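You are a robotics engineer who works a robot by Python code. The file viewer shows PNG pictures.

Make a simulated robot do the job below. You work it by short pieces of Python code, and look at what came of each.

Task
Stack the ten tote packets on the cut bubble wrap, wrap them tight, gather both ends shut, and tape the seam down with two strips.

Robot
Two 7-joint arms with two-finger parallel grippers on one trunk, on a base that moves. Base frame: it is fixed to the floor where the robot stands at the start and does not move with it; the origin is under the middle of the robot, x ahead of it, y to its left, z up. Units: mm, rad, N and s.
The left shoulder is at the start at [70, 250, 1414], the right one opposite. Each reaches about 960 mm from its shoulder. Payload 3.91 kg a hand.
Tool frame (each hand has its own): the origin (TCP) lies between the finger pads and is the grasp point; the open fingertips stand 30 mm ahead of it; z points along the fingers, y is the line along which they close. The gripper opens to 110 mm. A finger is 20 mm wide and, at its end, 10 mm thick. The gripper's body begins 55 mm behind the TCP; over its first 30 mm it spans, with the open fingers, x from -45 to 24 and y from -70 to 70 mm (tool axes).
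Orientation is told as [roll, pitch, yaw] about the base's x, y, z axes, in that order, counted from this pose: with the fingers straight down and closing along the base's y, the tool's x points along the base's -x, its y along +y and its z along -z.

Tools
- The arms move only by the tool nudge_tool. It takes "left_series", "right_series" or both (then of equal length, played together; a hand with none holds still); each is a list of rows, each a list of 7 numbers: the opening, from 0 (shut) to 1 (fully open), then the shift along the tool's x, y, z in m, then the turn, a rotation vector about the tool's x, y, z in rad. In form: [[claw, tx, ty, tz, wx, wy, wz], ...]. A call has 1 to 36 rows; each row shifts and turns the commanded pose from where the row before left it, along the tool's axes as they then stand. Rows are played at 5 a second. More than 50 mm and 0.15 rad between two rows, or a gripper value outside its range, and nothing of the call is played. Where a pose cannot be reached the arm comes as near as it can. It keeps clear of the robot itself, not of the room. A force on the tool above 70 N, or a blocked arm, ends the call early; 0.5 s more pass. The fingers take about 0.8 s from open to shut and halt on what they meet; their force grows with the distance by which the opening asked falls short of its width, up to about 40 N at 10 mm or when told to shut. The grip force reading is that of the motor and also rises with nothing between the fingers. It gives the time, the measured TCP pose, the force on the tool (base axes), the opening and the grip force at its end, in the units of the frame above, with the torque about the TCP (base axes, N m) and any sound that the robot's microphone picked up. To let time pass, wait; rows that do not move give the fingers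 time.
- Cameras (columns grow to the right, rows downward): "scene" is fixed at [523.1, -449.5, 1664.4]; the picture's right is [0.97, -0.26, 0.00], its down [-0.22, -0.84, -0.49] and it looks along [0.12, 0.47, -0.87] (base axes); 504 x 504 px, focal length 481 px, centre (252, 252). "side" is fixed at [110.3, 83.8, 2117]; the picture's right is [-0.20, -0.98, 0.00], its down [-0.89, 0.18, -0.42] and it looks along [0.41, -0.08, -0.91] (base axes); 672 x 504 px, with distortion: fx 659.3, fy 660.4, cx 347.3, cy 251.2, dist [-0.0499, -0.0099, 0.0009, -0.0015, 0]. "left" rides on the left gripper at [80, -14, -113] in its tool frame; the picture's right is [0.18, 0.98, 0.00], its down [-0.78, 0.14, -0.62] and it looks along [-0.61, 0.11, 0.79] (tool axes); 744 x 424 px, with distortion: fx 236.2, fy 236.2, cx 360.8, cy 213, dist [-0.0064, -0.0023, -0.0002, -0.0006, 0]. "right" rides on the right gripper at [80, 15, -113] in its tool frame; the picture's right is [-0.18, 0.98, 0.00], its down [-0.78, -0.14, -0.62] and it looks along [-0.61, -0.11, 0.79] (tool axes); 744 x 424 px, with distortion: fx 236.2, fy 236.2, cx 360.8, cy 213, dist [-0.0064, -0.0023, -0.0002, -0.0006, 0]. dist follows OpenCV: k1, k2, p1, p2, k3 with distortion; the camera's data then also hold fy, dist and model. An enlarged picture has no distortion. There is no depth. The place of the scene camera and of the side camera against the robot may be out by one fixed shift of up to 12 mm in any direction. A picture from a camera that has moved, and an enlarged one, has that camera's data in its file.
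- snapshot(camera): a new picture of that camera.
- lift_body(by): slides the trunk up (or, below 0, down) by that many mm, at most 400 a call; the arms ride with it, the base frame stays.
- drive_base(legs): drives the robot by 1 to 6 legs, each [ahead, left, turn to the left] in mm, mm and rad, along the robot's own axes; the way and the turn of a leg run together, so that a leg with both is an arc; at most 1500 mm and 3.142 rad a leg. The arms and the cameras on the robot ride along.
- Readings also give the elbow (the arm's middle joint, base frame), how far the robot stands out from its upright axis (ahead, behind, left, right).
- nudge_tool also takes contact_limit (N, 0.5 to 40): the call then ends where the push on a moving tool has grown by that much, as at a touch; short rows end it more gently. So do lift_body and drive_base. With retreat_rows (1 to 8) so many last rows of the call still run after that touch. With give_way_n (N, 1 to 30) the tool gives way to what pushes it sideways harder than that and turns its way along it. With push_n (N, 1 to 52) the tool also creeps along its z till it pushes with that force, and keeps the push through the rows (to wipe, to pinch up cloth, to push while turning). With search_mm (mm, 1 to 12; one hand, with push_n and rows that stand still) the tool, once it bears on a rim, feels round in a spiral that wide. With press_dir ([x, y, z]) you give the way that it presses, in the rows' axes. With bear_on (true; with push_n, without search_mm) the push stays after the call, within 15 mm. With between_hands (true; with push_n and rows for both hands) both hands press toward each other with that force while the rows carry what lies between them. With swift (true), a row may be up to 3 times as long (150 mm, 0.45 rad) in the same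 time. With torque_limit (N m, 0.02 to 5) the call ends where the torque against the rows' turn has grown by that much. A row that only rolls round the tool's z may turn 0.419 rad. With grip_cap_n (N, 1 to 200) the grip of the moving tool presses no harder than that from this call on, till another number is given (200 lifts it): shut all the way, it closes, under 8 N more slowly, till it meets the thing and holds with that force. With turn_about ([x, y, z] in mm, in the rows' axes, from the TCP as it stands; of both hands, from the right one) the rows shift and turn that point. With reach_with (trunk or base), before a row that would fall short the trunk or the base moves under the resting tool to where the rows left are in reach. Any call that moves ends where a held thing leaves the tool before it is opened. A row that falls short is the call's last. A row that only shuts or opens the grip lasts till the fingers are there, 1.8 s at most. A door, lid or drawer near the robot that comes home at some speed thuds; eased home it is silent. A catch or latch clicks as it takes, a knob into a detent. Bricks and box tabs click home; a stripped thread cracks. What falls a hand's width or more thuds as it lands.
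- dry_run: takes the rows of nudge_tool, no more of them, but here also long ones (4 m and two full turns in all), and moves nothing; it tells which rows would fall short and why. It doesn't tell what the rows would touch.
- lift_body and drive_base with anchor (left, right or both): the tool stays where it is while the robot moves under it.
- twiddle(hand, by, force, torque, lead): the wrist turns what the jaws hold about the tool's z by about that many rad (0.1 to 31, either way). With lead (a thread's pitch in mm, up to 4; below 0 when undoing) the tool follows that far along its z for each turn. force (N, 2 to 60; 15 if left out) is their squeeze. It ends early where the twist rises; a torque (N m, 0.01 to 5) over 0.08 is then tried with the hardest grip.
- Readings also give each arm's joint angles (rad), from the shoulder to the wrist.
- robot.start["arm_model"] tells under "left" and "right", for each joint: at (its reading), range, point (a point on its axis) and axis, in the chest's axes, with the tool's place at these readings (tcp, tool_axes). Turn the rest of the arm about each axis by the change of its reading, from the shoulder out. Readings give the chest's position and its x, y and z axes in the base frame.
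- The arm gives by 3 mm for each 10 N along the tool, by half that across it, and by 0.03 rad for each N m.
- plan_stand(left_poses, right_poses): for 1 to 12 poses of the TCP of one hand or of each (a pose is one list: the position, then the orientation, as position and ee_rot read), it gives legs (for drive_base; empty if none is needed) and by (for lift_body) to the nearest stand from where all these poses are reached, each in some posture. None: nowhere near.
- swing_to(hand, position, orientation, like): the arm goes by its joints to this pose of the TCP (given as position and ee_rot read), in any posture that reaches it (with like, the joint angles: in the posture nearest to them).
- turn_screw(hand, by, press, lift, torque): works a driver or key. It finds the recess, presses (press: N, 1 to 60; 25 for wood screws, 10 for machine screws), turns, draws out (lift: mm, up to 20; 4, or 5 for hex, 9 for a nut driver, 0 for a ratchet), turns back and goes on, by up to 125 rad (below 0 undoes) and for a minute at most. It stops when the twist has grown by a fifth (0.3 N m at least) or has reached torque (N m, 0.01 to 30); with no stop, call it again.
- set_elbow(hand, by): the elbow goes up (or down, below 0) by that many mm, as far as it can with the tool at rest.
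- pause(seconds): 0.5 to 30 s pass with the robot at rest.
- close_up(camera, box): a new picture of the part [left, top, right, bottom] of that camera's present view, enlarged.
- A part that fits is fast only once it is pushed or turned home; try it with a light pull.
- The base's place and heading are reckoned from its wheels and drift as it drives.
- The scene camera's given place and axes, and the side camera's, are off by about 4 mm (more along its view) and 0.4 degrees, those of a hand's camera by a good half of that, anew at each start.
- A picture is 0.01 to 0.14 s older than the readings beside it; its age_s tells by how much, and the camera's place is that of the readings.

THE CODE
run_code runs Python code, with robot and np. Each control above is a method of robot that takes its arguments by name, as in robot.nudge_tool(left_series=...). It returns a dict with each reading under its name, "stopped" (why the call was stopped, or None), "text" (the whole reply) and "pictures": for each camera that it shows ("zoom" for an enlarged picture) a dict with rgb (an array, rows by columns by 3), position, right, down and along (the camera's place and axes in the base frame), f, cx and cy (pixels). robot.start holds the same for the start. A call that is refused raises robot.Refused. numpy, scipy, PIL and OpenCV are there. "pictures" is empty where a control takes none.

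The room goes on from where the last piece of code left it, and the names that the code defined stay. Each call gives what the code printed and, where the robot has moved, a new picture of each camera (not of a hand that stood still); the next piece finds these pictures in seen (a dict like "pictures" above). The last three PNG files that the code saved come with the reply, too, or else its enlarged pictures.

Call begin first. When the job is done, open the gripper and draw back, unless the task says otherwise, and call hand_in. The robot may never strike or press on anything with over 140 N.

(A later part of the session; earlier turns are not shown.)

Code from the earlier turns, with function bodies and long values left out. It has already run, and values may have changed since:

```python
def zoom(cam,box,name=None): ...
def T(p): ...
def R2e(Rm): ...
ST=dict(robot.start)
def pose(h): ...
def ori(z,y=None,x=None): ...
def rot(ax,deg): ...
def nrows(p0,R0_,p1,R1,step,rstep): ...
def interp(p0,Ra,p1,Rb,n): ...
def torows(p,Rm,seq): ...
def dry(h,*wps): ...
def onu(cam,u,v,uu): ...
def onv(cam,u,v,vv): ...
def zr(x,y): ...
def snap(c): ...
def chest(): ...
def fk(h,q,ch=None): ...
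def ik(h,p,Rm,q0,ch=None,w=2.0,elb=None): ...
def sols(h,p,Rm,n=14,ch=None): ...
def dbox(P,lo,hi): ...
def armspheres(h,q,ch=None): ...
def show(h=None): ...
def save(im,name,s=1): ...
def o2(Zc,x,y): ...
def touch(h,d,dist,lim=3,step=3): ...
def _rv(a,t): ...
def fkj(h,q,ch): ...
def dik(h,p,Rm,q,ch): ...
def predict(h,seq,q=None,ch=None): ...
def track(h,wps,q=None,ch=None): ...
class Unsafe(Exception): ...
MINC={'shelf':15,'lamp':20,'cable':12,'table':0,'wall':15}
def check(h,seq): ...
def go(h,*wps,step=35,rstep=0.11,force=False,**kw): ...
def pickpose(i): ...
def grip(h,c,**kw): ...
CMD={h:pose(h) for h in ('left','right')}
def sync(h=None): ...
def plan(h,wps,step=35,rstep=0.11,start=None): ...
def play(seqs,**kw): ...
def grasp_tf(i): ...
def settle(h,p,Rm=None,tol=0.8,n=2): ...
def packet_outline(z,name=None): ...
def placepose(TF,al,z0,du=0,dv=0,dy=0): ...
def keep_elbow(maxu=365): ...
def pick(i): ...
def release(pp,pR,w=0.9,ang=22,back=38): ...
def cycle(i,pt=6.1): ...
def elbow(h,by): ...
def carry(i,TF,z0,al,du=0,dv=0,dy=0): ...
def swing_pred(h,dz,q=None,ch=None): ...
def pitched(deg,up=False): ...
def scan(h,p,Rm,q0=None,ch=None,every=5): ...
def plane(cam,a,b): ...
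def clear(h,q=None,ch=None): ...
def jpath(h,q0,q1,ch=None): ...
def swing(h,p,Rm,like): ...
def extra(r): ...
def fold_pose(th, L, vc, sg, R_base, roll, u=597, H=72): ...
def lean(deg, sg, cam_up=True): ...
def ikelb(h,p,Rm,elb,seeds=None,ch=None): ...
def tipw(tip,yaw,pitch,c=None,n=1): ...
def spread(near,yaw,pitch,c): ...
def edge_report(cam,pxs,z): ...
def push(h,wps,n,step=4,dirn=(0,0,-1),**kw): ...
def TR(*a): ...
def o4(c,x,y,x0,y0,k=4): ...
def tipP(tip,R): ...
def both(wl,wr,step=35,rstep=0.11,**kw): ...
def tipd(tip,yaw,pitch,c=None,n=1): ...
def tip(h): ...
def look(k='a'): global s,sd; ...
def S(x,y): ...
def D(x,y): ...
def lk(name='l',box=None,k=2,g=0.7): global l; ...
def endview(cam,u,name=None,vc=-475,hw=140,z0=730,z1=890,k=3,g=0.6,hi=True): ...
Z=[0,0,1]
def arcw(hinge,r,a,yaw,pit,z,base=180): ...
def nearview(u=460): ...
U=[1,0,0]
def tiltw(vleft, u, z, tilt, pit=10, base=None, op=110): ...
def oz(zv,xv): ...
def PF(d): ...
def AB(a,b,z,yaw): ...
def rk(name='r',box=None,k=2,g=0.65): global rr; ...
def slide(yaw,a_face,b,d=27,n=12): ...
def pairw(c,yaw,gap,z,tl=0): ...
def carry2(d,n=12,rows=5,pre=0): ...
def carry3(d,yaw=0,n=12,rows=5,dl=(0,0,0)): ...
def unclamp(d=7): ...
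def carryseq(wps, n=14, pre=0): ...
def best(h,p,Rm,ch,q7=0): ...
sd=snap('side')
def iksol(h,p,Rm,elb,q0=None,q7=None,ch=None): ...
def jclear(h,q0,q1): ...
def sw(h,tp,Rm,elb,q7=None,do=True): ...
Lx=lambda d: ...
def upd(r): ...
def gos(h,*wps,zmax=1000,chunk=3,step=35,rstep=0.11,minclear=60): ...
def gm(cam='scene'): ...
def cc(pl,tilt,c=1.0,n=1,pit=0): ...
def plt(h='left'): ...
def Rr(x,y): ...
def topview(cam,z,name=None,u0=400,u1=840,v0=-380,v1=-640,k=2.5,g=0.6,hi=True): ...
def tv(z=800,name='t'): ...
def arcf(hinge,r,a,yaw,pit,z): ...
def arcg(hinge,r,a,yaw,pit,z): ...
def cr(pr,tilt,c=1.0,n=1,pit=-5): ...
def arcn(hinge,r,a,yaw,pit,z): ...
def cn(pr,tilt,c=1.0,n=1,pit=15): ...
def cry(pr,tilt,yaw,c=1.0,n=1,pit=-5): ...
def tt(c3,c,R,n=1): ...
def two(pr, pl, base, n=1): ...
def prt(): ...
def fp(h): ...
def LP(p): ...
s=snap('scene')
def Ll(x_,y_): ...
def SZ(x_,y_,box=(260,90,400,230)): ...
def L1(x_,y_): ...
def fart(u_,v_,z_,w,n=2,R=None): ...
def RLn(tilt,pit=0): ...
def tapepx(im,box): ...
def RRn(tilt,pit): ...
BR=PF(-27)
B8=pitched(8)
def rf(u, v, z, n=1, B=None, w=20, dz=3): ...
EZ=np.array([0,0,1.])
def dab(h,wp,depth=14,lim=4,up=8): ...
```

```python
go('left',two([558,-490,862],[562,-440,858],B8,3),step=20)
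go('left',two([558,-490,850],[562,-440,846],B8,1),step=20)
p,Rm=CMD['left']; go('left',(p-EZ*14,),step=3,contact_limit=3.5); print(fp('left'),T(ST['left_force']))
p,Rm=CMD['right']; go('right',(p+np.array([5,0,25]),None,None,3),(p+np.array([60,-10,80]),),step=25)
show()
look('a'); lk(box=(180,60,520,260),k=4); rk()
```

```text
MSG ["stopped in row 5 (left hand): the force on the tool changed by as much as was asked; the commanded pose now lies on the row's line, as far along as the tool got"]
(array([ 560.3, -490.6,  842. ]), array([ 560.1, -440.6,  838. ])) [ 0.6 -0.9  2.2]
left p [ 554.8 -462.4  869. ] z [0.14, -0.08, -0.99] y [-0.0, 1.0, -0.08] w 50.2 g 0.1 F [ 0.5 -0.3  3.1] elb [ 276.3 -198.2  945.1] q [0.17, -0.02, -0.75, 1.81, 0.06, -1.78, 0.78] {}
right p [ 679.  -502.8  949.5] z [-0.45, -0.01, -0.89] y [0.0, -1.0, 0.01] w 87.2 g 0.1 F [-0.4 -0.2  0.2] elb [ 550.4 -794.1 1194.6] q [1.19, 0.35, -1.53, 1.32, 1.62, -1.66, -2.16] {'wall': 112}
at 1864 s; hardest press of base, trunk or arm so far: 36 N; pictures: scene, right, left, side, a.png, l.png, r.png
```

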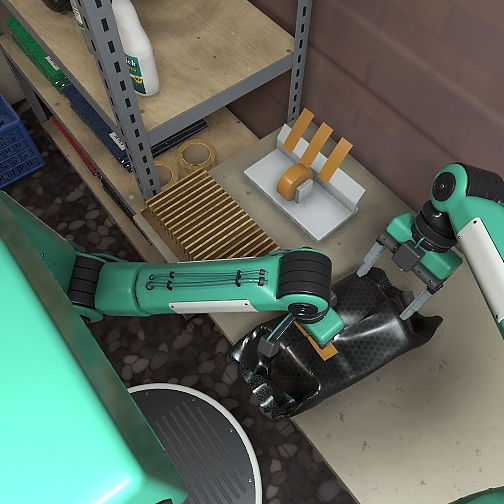

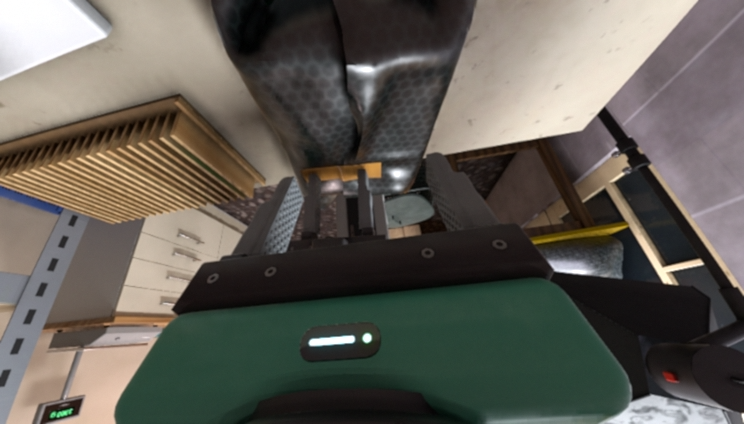

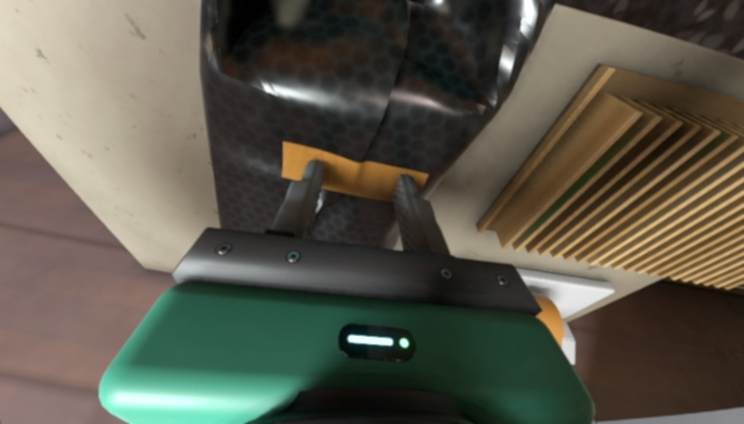

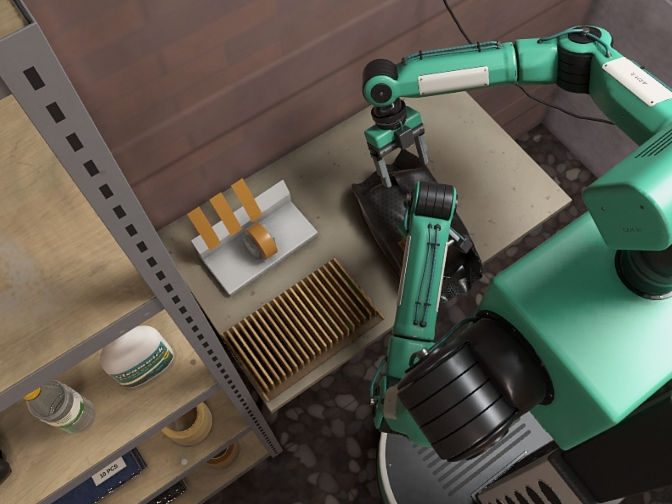

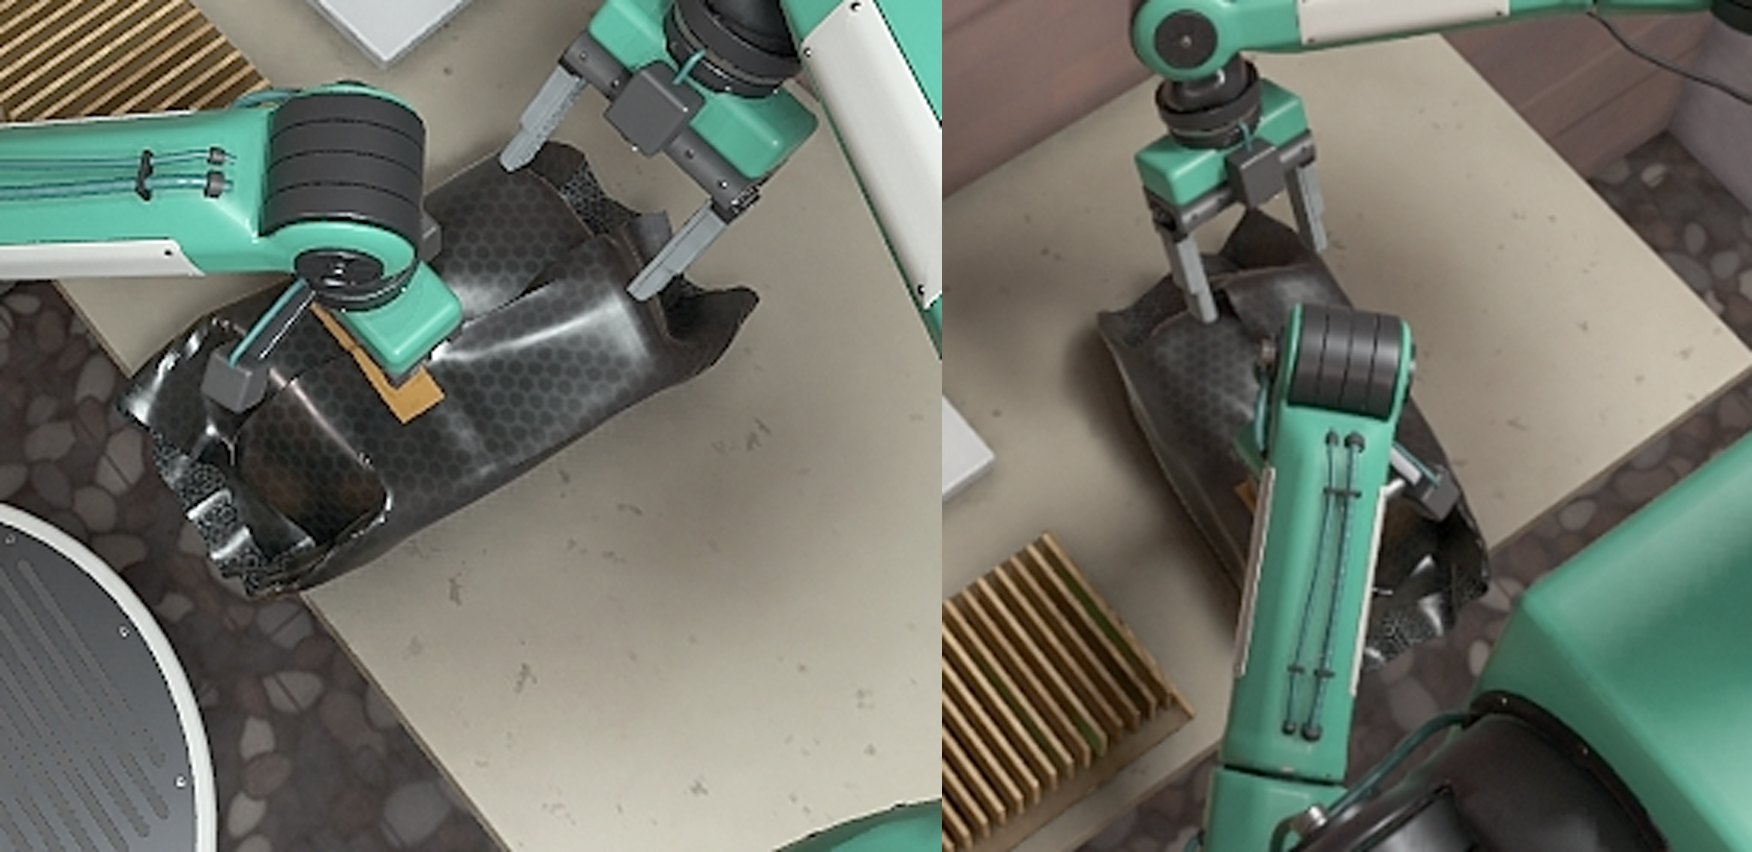

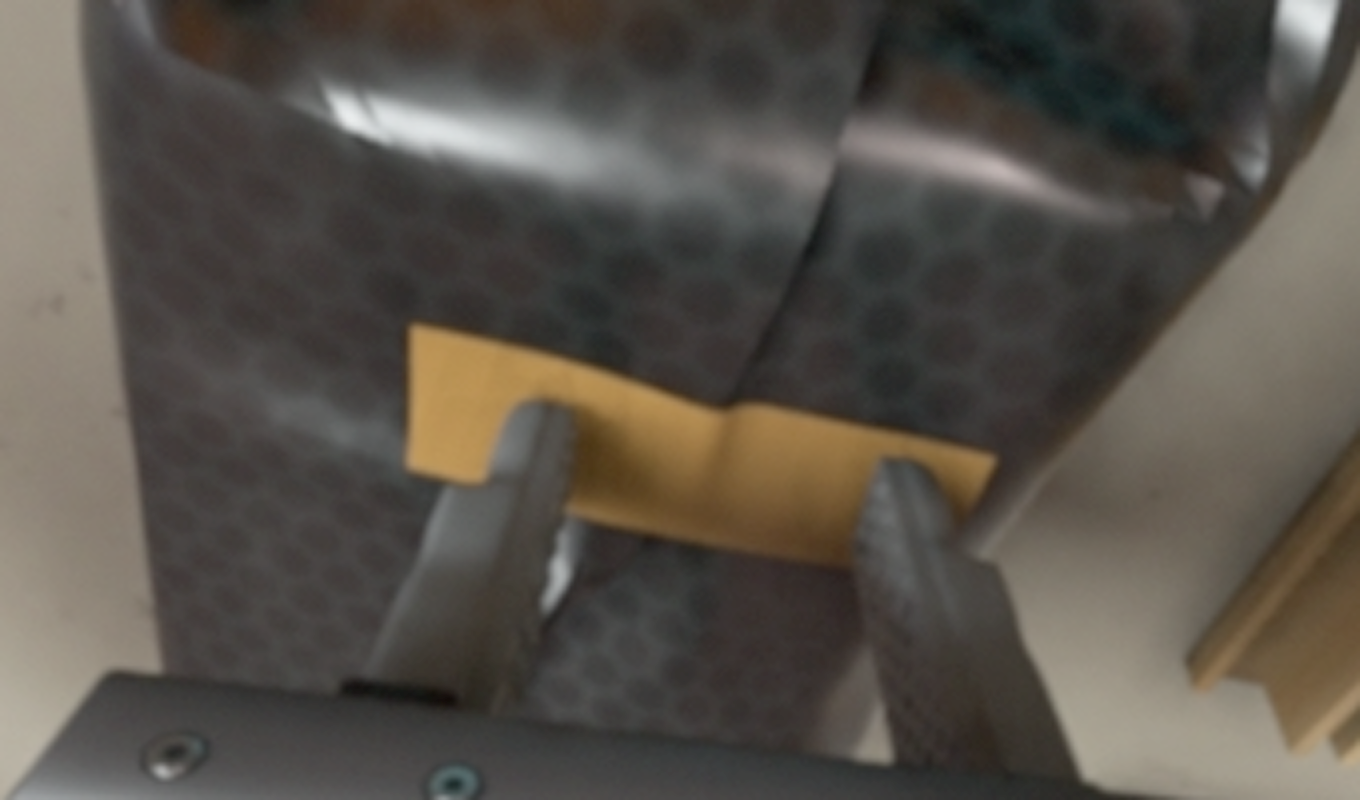

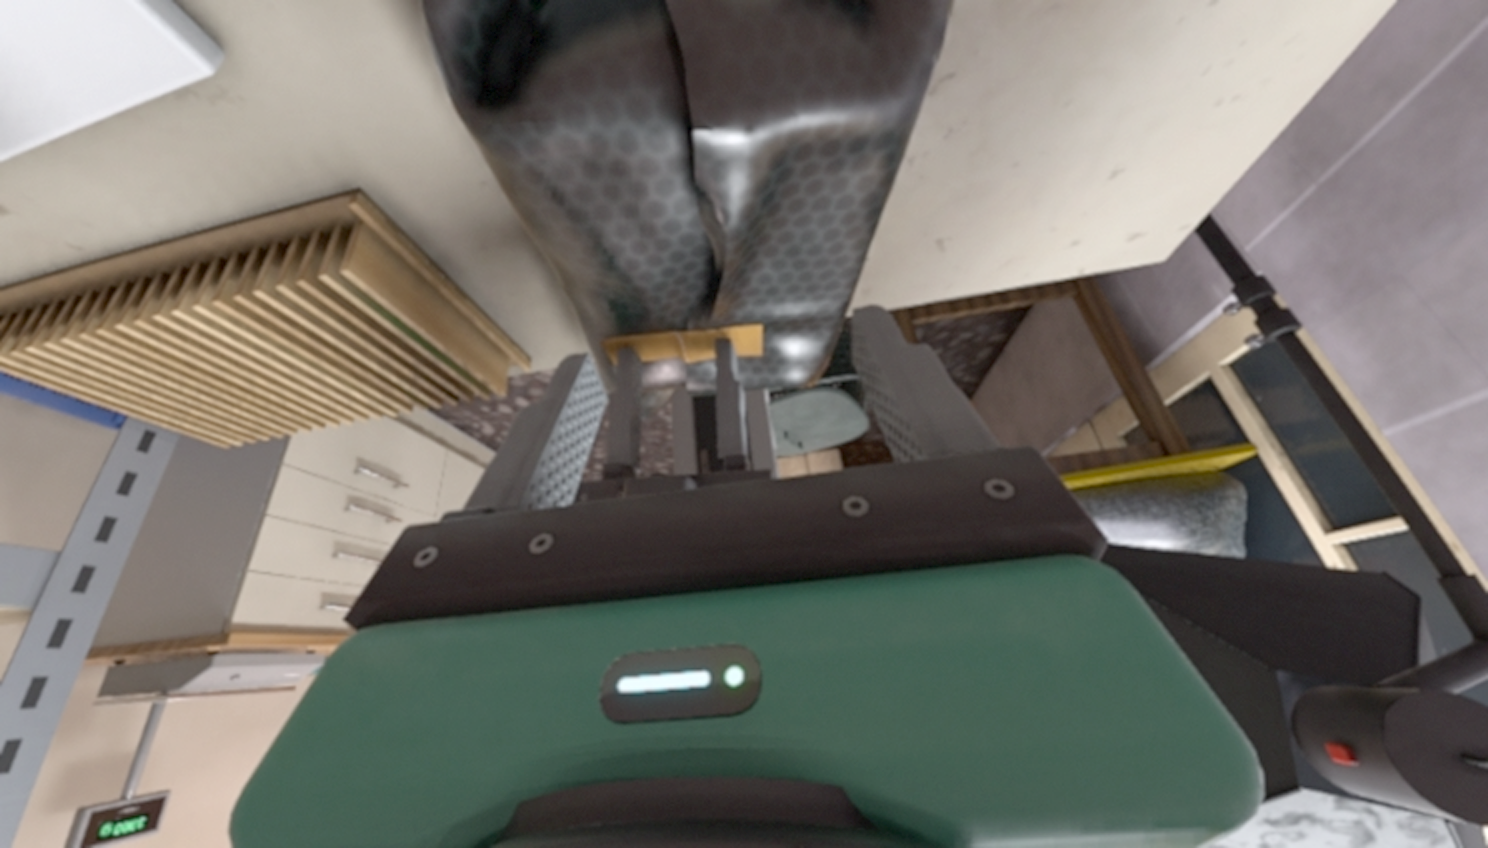

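```python
B0=pitched(0)
def flat2(u,v,z,w=40,yaw=-5,roll=-3,pit=0,n=1):
    R=rot(Z,yaw)@rot(U,roll)@pitched(pit); return tt([u,v,z],w/110,R,n)
p,Rm=CMD['left']; go('left',(p+EZ*12,),flat2(564,-465,853,n=3),step=20)
for v_,u_ in ((-465,564),(-455,565),(-446,566),(-475,563),(-484,562)):
    dab('left',flat2(u_,v_,849),depth=15,lim=6,up=9)
gos('left',tt([555,-450,890],0.36,pitched(8)),tt([560,-380,930],0.36,RLn(20,15)),zmax=960)
show()
look('a'); tv(840)
```

```text
MSG ["stopped in row 5 (left hand): the force on the tool changed by as much as was asked; the commanded pose now lies on the row's line, as far along as the tool got"]
dab [ 561. -484.] z 835.6 F [ 0.3 -0.9  2.6] True
MSG ["stopped in row 5 (left hand): the force on the tool changed by as much as was asked; the commanded pose now lies on the row's line, as far along as the tool got"]
dab [ 564. -475.] z 837.3 F [ 1.3 -1.1  2. ] True
dab [ 564. -465.] z 834.7 F [ 0.7 -1.   3.8] False
MSG ["stopped in row 5 (left hand): the force on the tool changed by as much as was asked; the commanded pose now lies on the row's line, as far along as the tool got"]
dab [ 561. -496.] z 838.8 F [ 0.4 -1.   2.9] True
MSG ["stopped in row 5 (left hand): the force on the tool changed by as much as was asked; the commanded pose now lies on the row's line, as far along as the tool got"]
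dab [ 558. -502.] z 838.2 F [0.  0.  2.3] True
left p [ 551.  -369.1  958.9] z [0.26, -0.33, -0.91] y [-0.01, 0.94, -0.34] w 39.5 g 0.1 F [0.5 0.1 0. ] elb [ 232.2 -138.   938.8] q [0.05, 0.12, -0.48, 2.2, 0.3, -1.76, 0.68] {}
right p [ 679.1 -502.7  949.5] z [-0.45, -0.01, -0.89] y [0.0, -1.0, 0.01] w 87.2 g 0.1 F [ 0.2 -0.2 -0.1] elb [ 547.9 -796.3 1194.3] q [1.19, 0.35, -1.53, 1.32, 1.62, -1.66, -2.16] {'wall': 112}
at 1885 s; hardest press of base, trunk or arm so far: 36 N; pictures: scene, left, side, a.png, t.png
```

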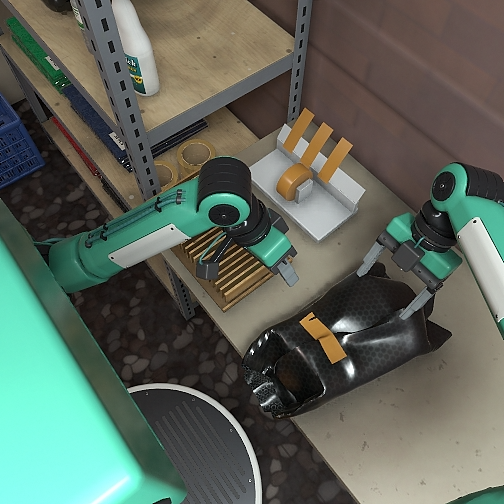

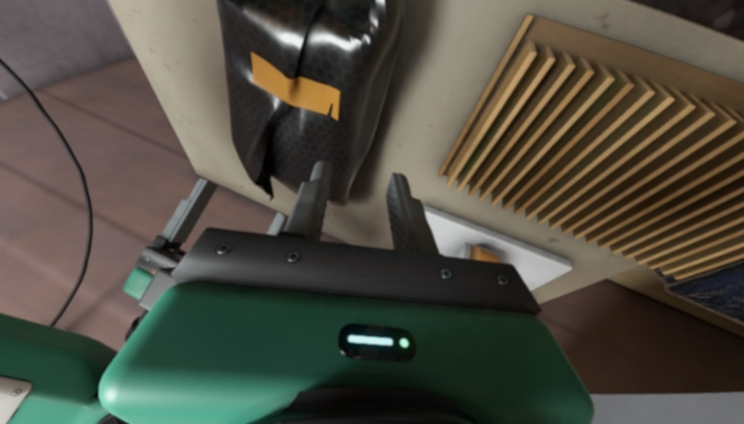

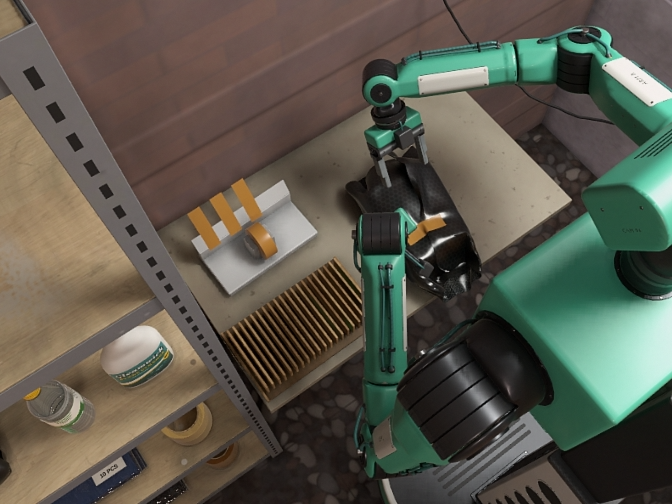

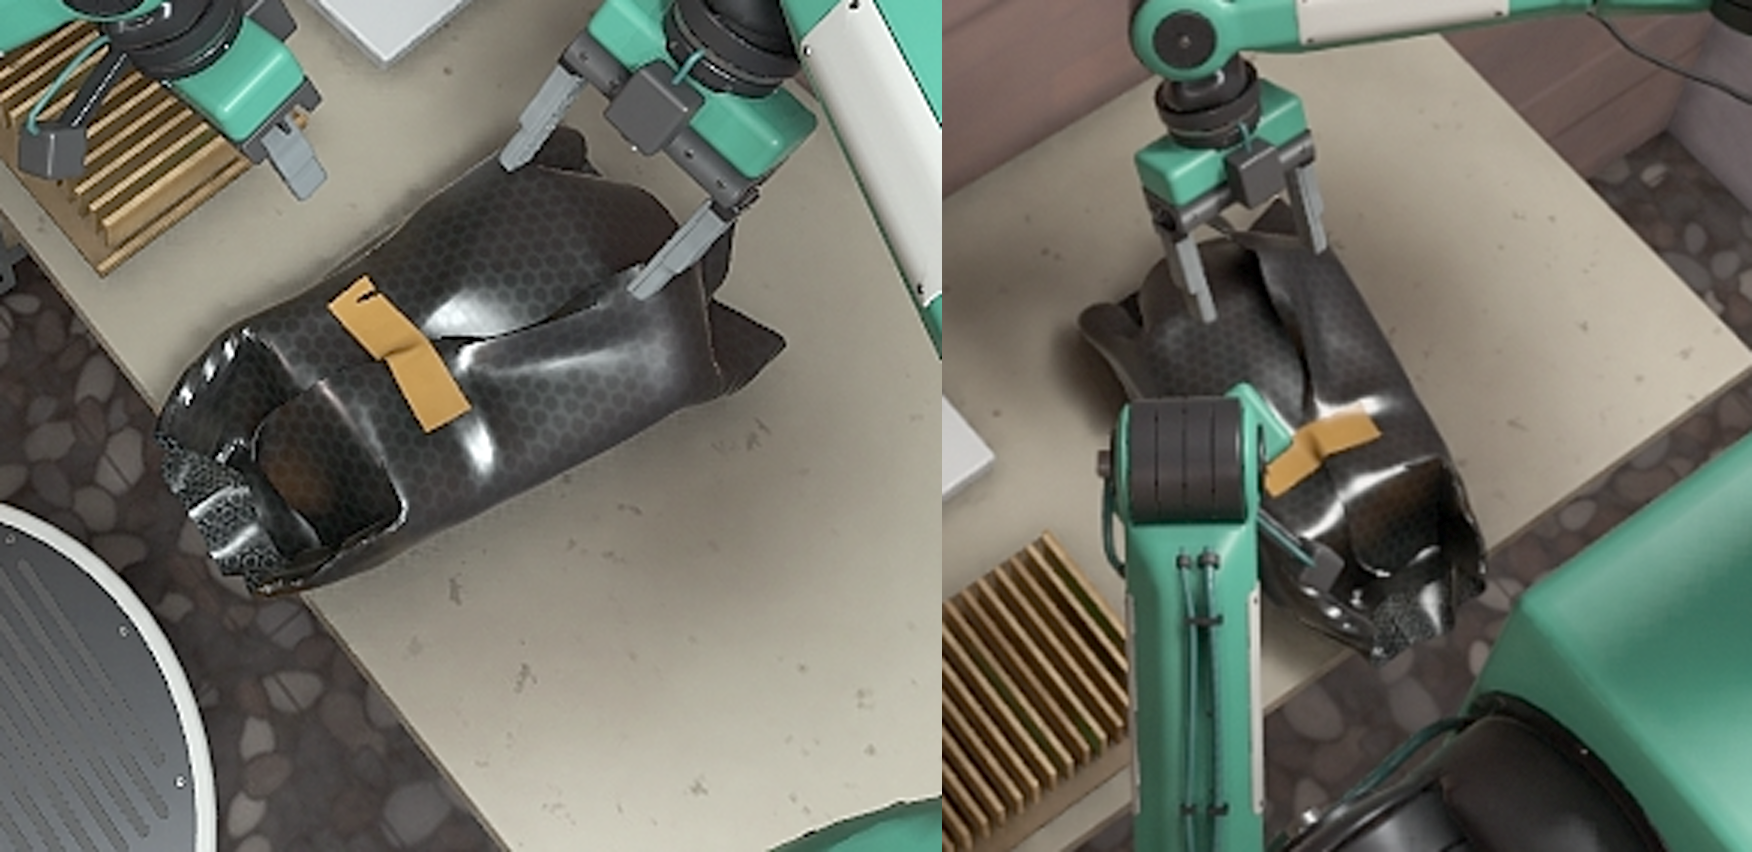

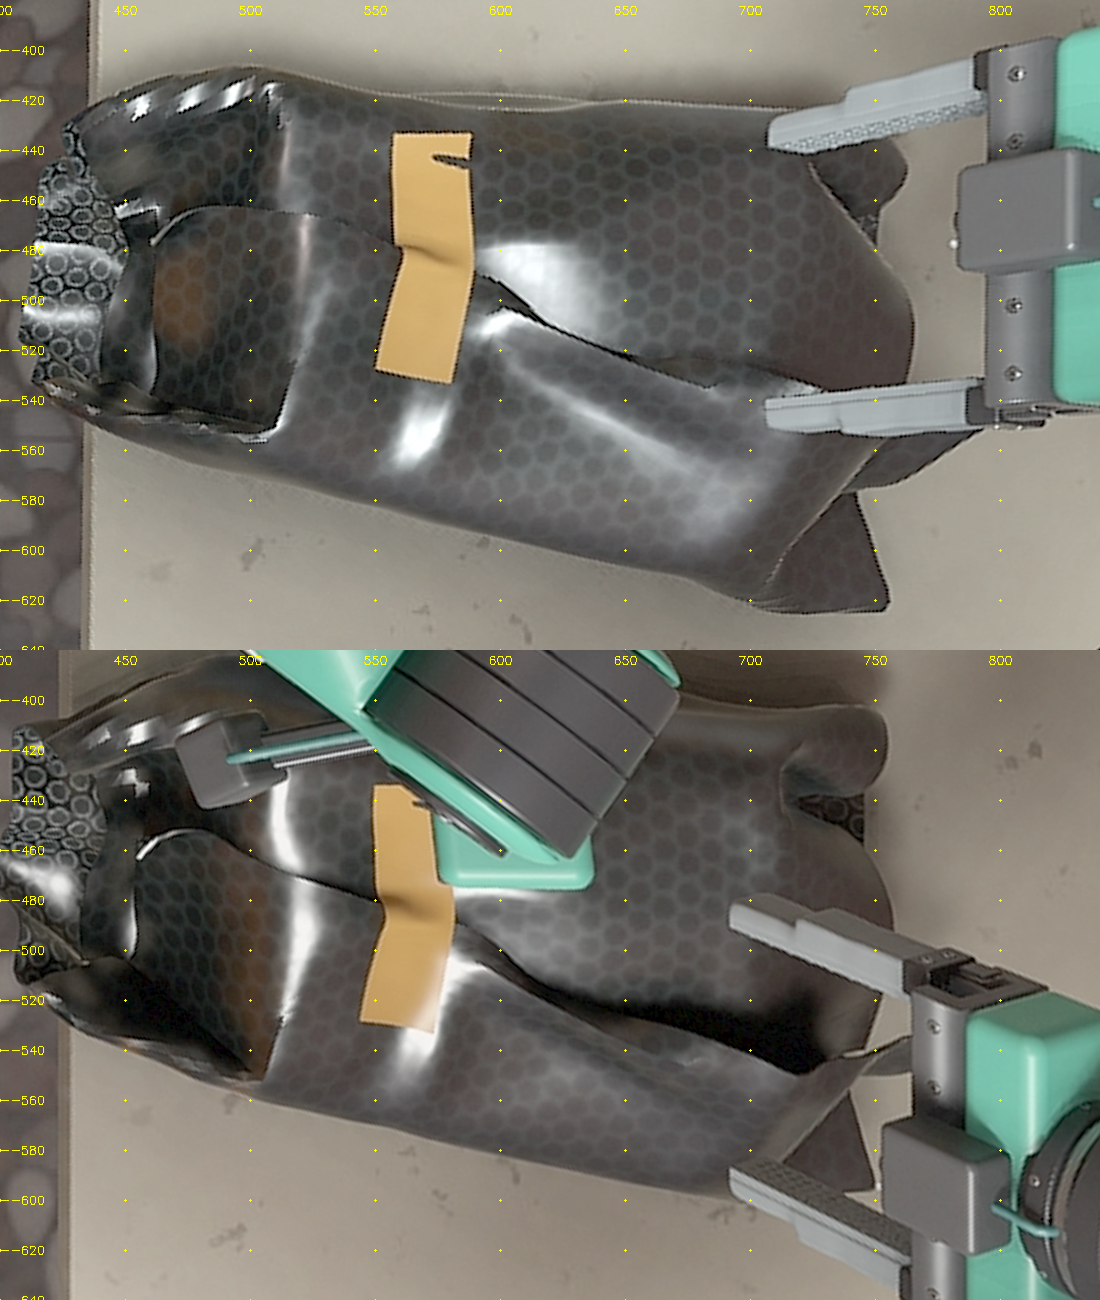

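```python
def two2(pr,pl,pit,far=True,n=1):
    pr,pl=np.array(pr,float),np.array(pl,float);d=pl-pr;w=np.linalg.norm(d);y=d/w
    h=np.cross(y,EZ);h/=np.linalg.norm(h)   # horizontal, ahead
    dn=np.cross(y,h); dn*=-np.sign(dn[2])
    a=np.radians(pit);z=np.sin(a)*h+np.cos(a)*dn
    yy=-y if far else y; R=np.column_stack([np.cross(yy,z),yy,z])
    return ((pr+pl)/2-30*z,R,min(1,w/110),n)
print(np.round(two2([600,-540,850],[600,-440,840],-27)[1]-two([600,-540,850],[600,-440,840],BR)[1],3))
print(np.round(two2([600,-540,850],[600,-440,840],15,False)[1]-two([600,-540,850],[600,-440,840],pitched(15))[1],3))
rk(); lk(box=(150,0,480,260),k=4)
zoom('side',[330,130,500,310],'z.png')
```

```text
[[ 0. -0.  0.]
 [ 0. -0.  0.]
 [-0.  0. -0.]]
[[ 0.  0.  0.]
 [-0.  0.  0.]
 [-0.  0. -0.]]
at 1885 s; hardest press of base, trunk or arm so far: 36 N; pictures: r.png, l.png, z.png
```

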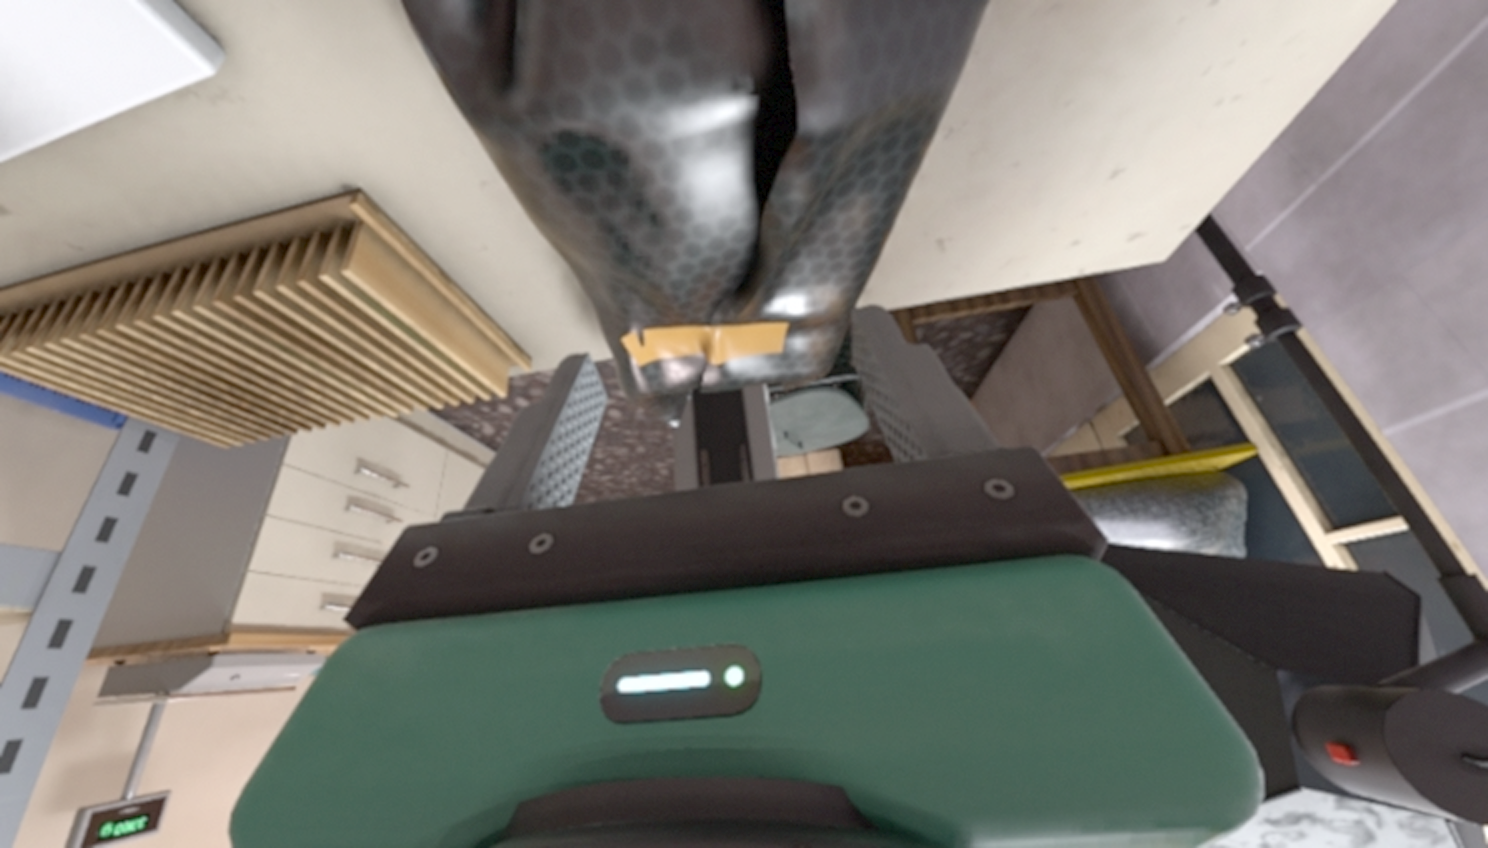

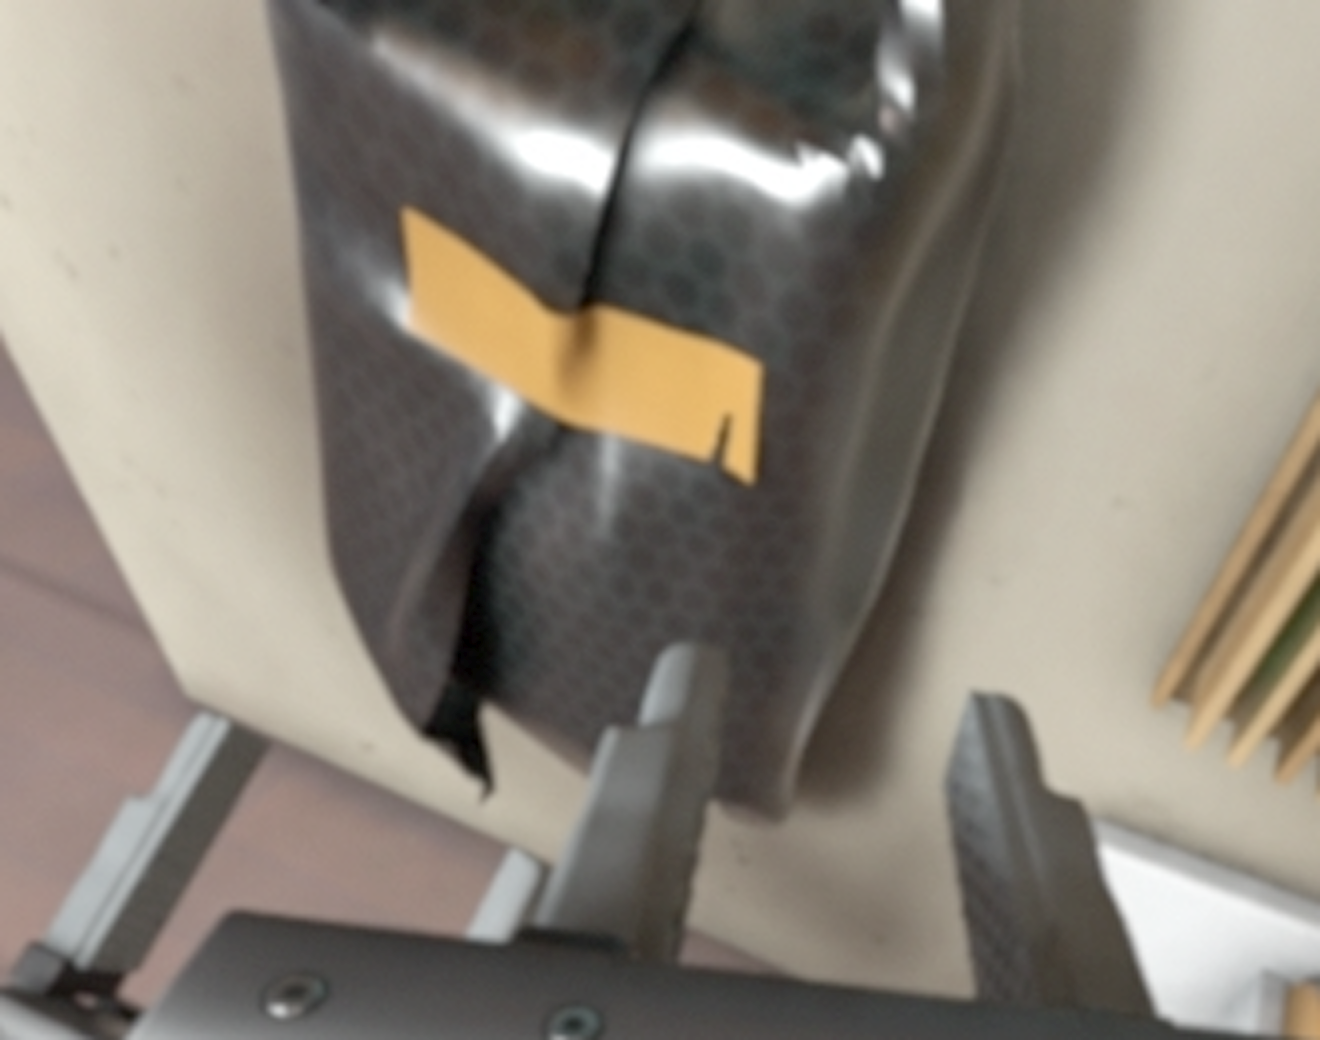

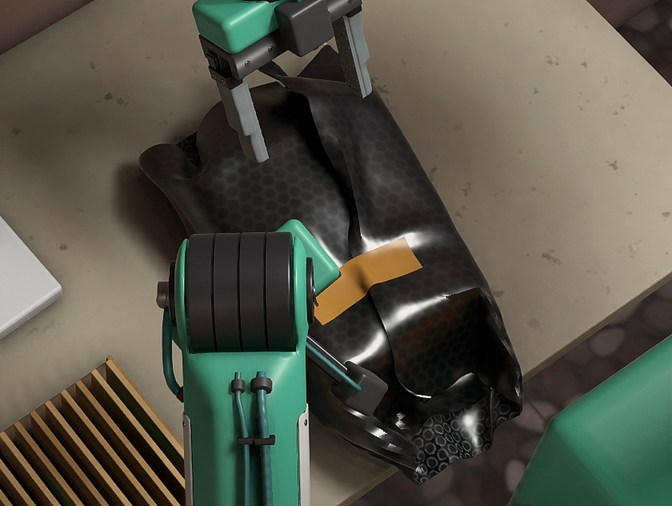

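```python
print(MINC, T(s['position']), T(sd['position']))
```

```text
{'shelf': 35, 'lamp': 20, 'cable': 12, 'table': 0, 'wall': 15} [ 292.8 -624.4 1664.4] [ 135.    31.2 2117. ]
at 1885 s; hardest press of base, trunk or arm so far: 36 N; pictures: none, as the robot has not moved
```

```python
RY=lambda pit,tilt=0,yaw=-8: rot(Z,yaw)@rot(U,tilt)@PF(pit)
go('right',tt([672,-520,930],0,PF(-25),4))
gos('right',tt([676,-625,915],0,RY(-20)),tt([676,-627,815],0,RY(-20)),zmax=1010)
show('right')
gos('left',two2([640,-500,925],[652,-405,880],20,False),zmax=960)
show('left')
look('a'); lk(); rk()
```

```text
right p [ 685.3 -628.8  843.2] z [-0.34, 0.05, -0.94] y [-0.14, -0.99, -0.0] w 0.0 g 31.0 F [-0.4  0.2  0.3] elb [ 407.3 -784.3 1010.6] q [0.54, 0.29, -0.56, 1.31, 0.71, -1.94, -2.52] {'cable': 102, 'wall': 119}
left p [ 634.4 -438.4  928.2] z [0.29, -0.43, -0.85] y [0.11, 0.9, -0.42] w 106.0 g 0.1 F [0.  0.1 0.1] elb [ 288.9 -177.5  945.8] q [0.19, 0.03, -0.52, 1.88, 0.34, -1.52, 0.56] {}
at 1893 s; hardest press of base, trunk or arm so far: 36 N; pictures: scene, right, left, side, a.png, l.png, r.png
```

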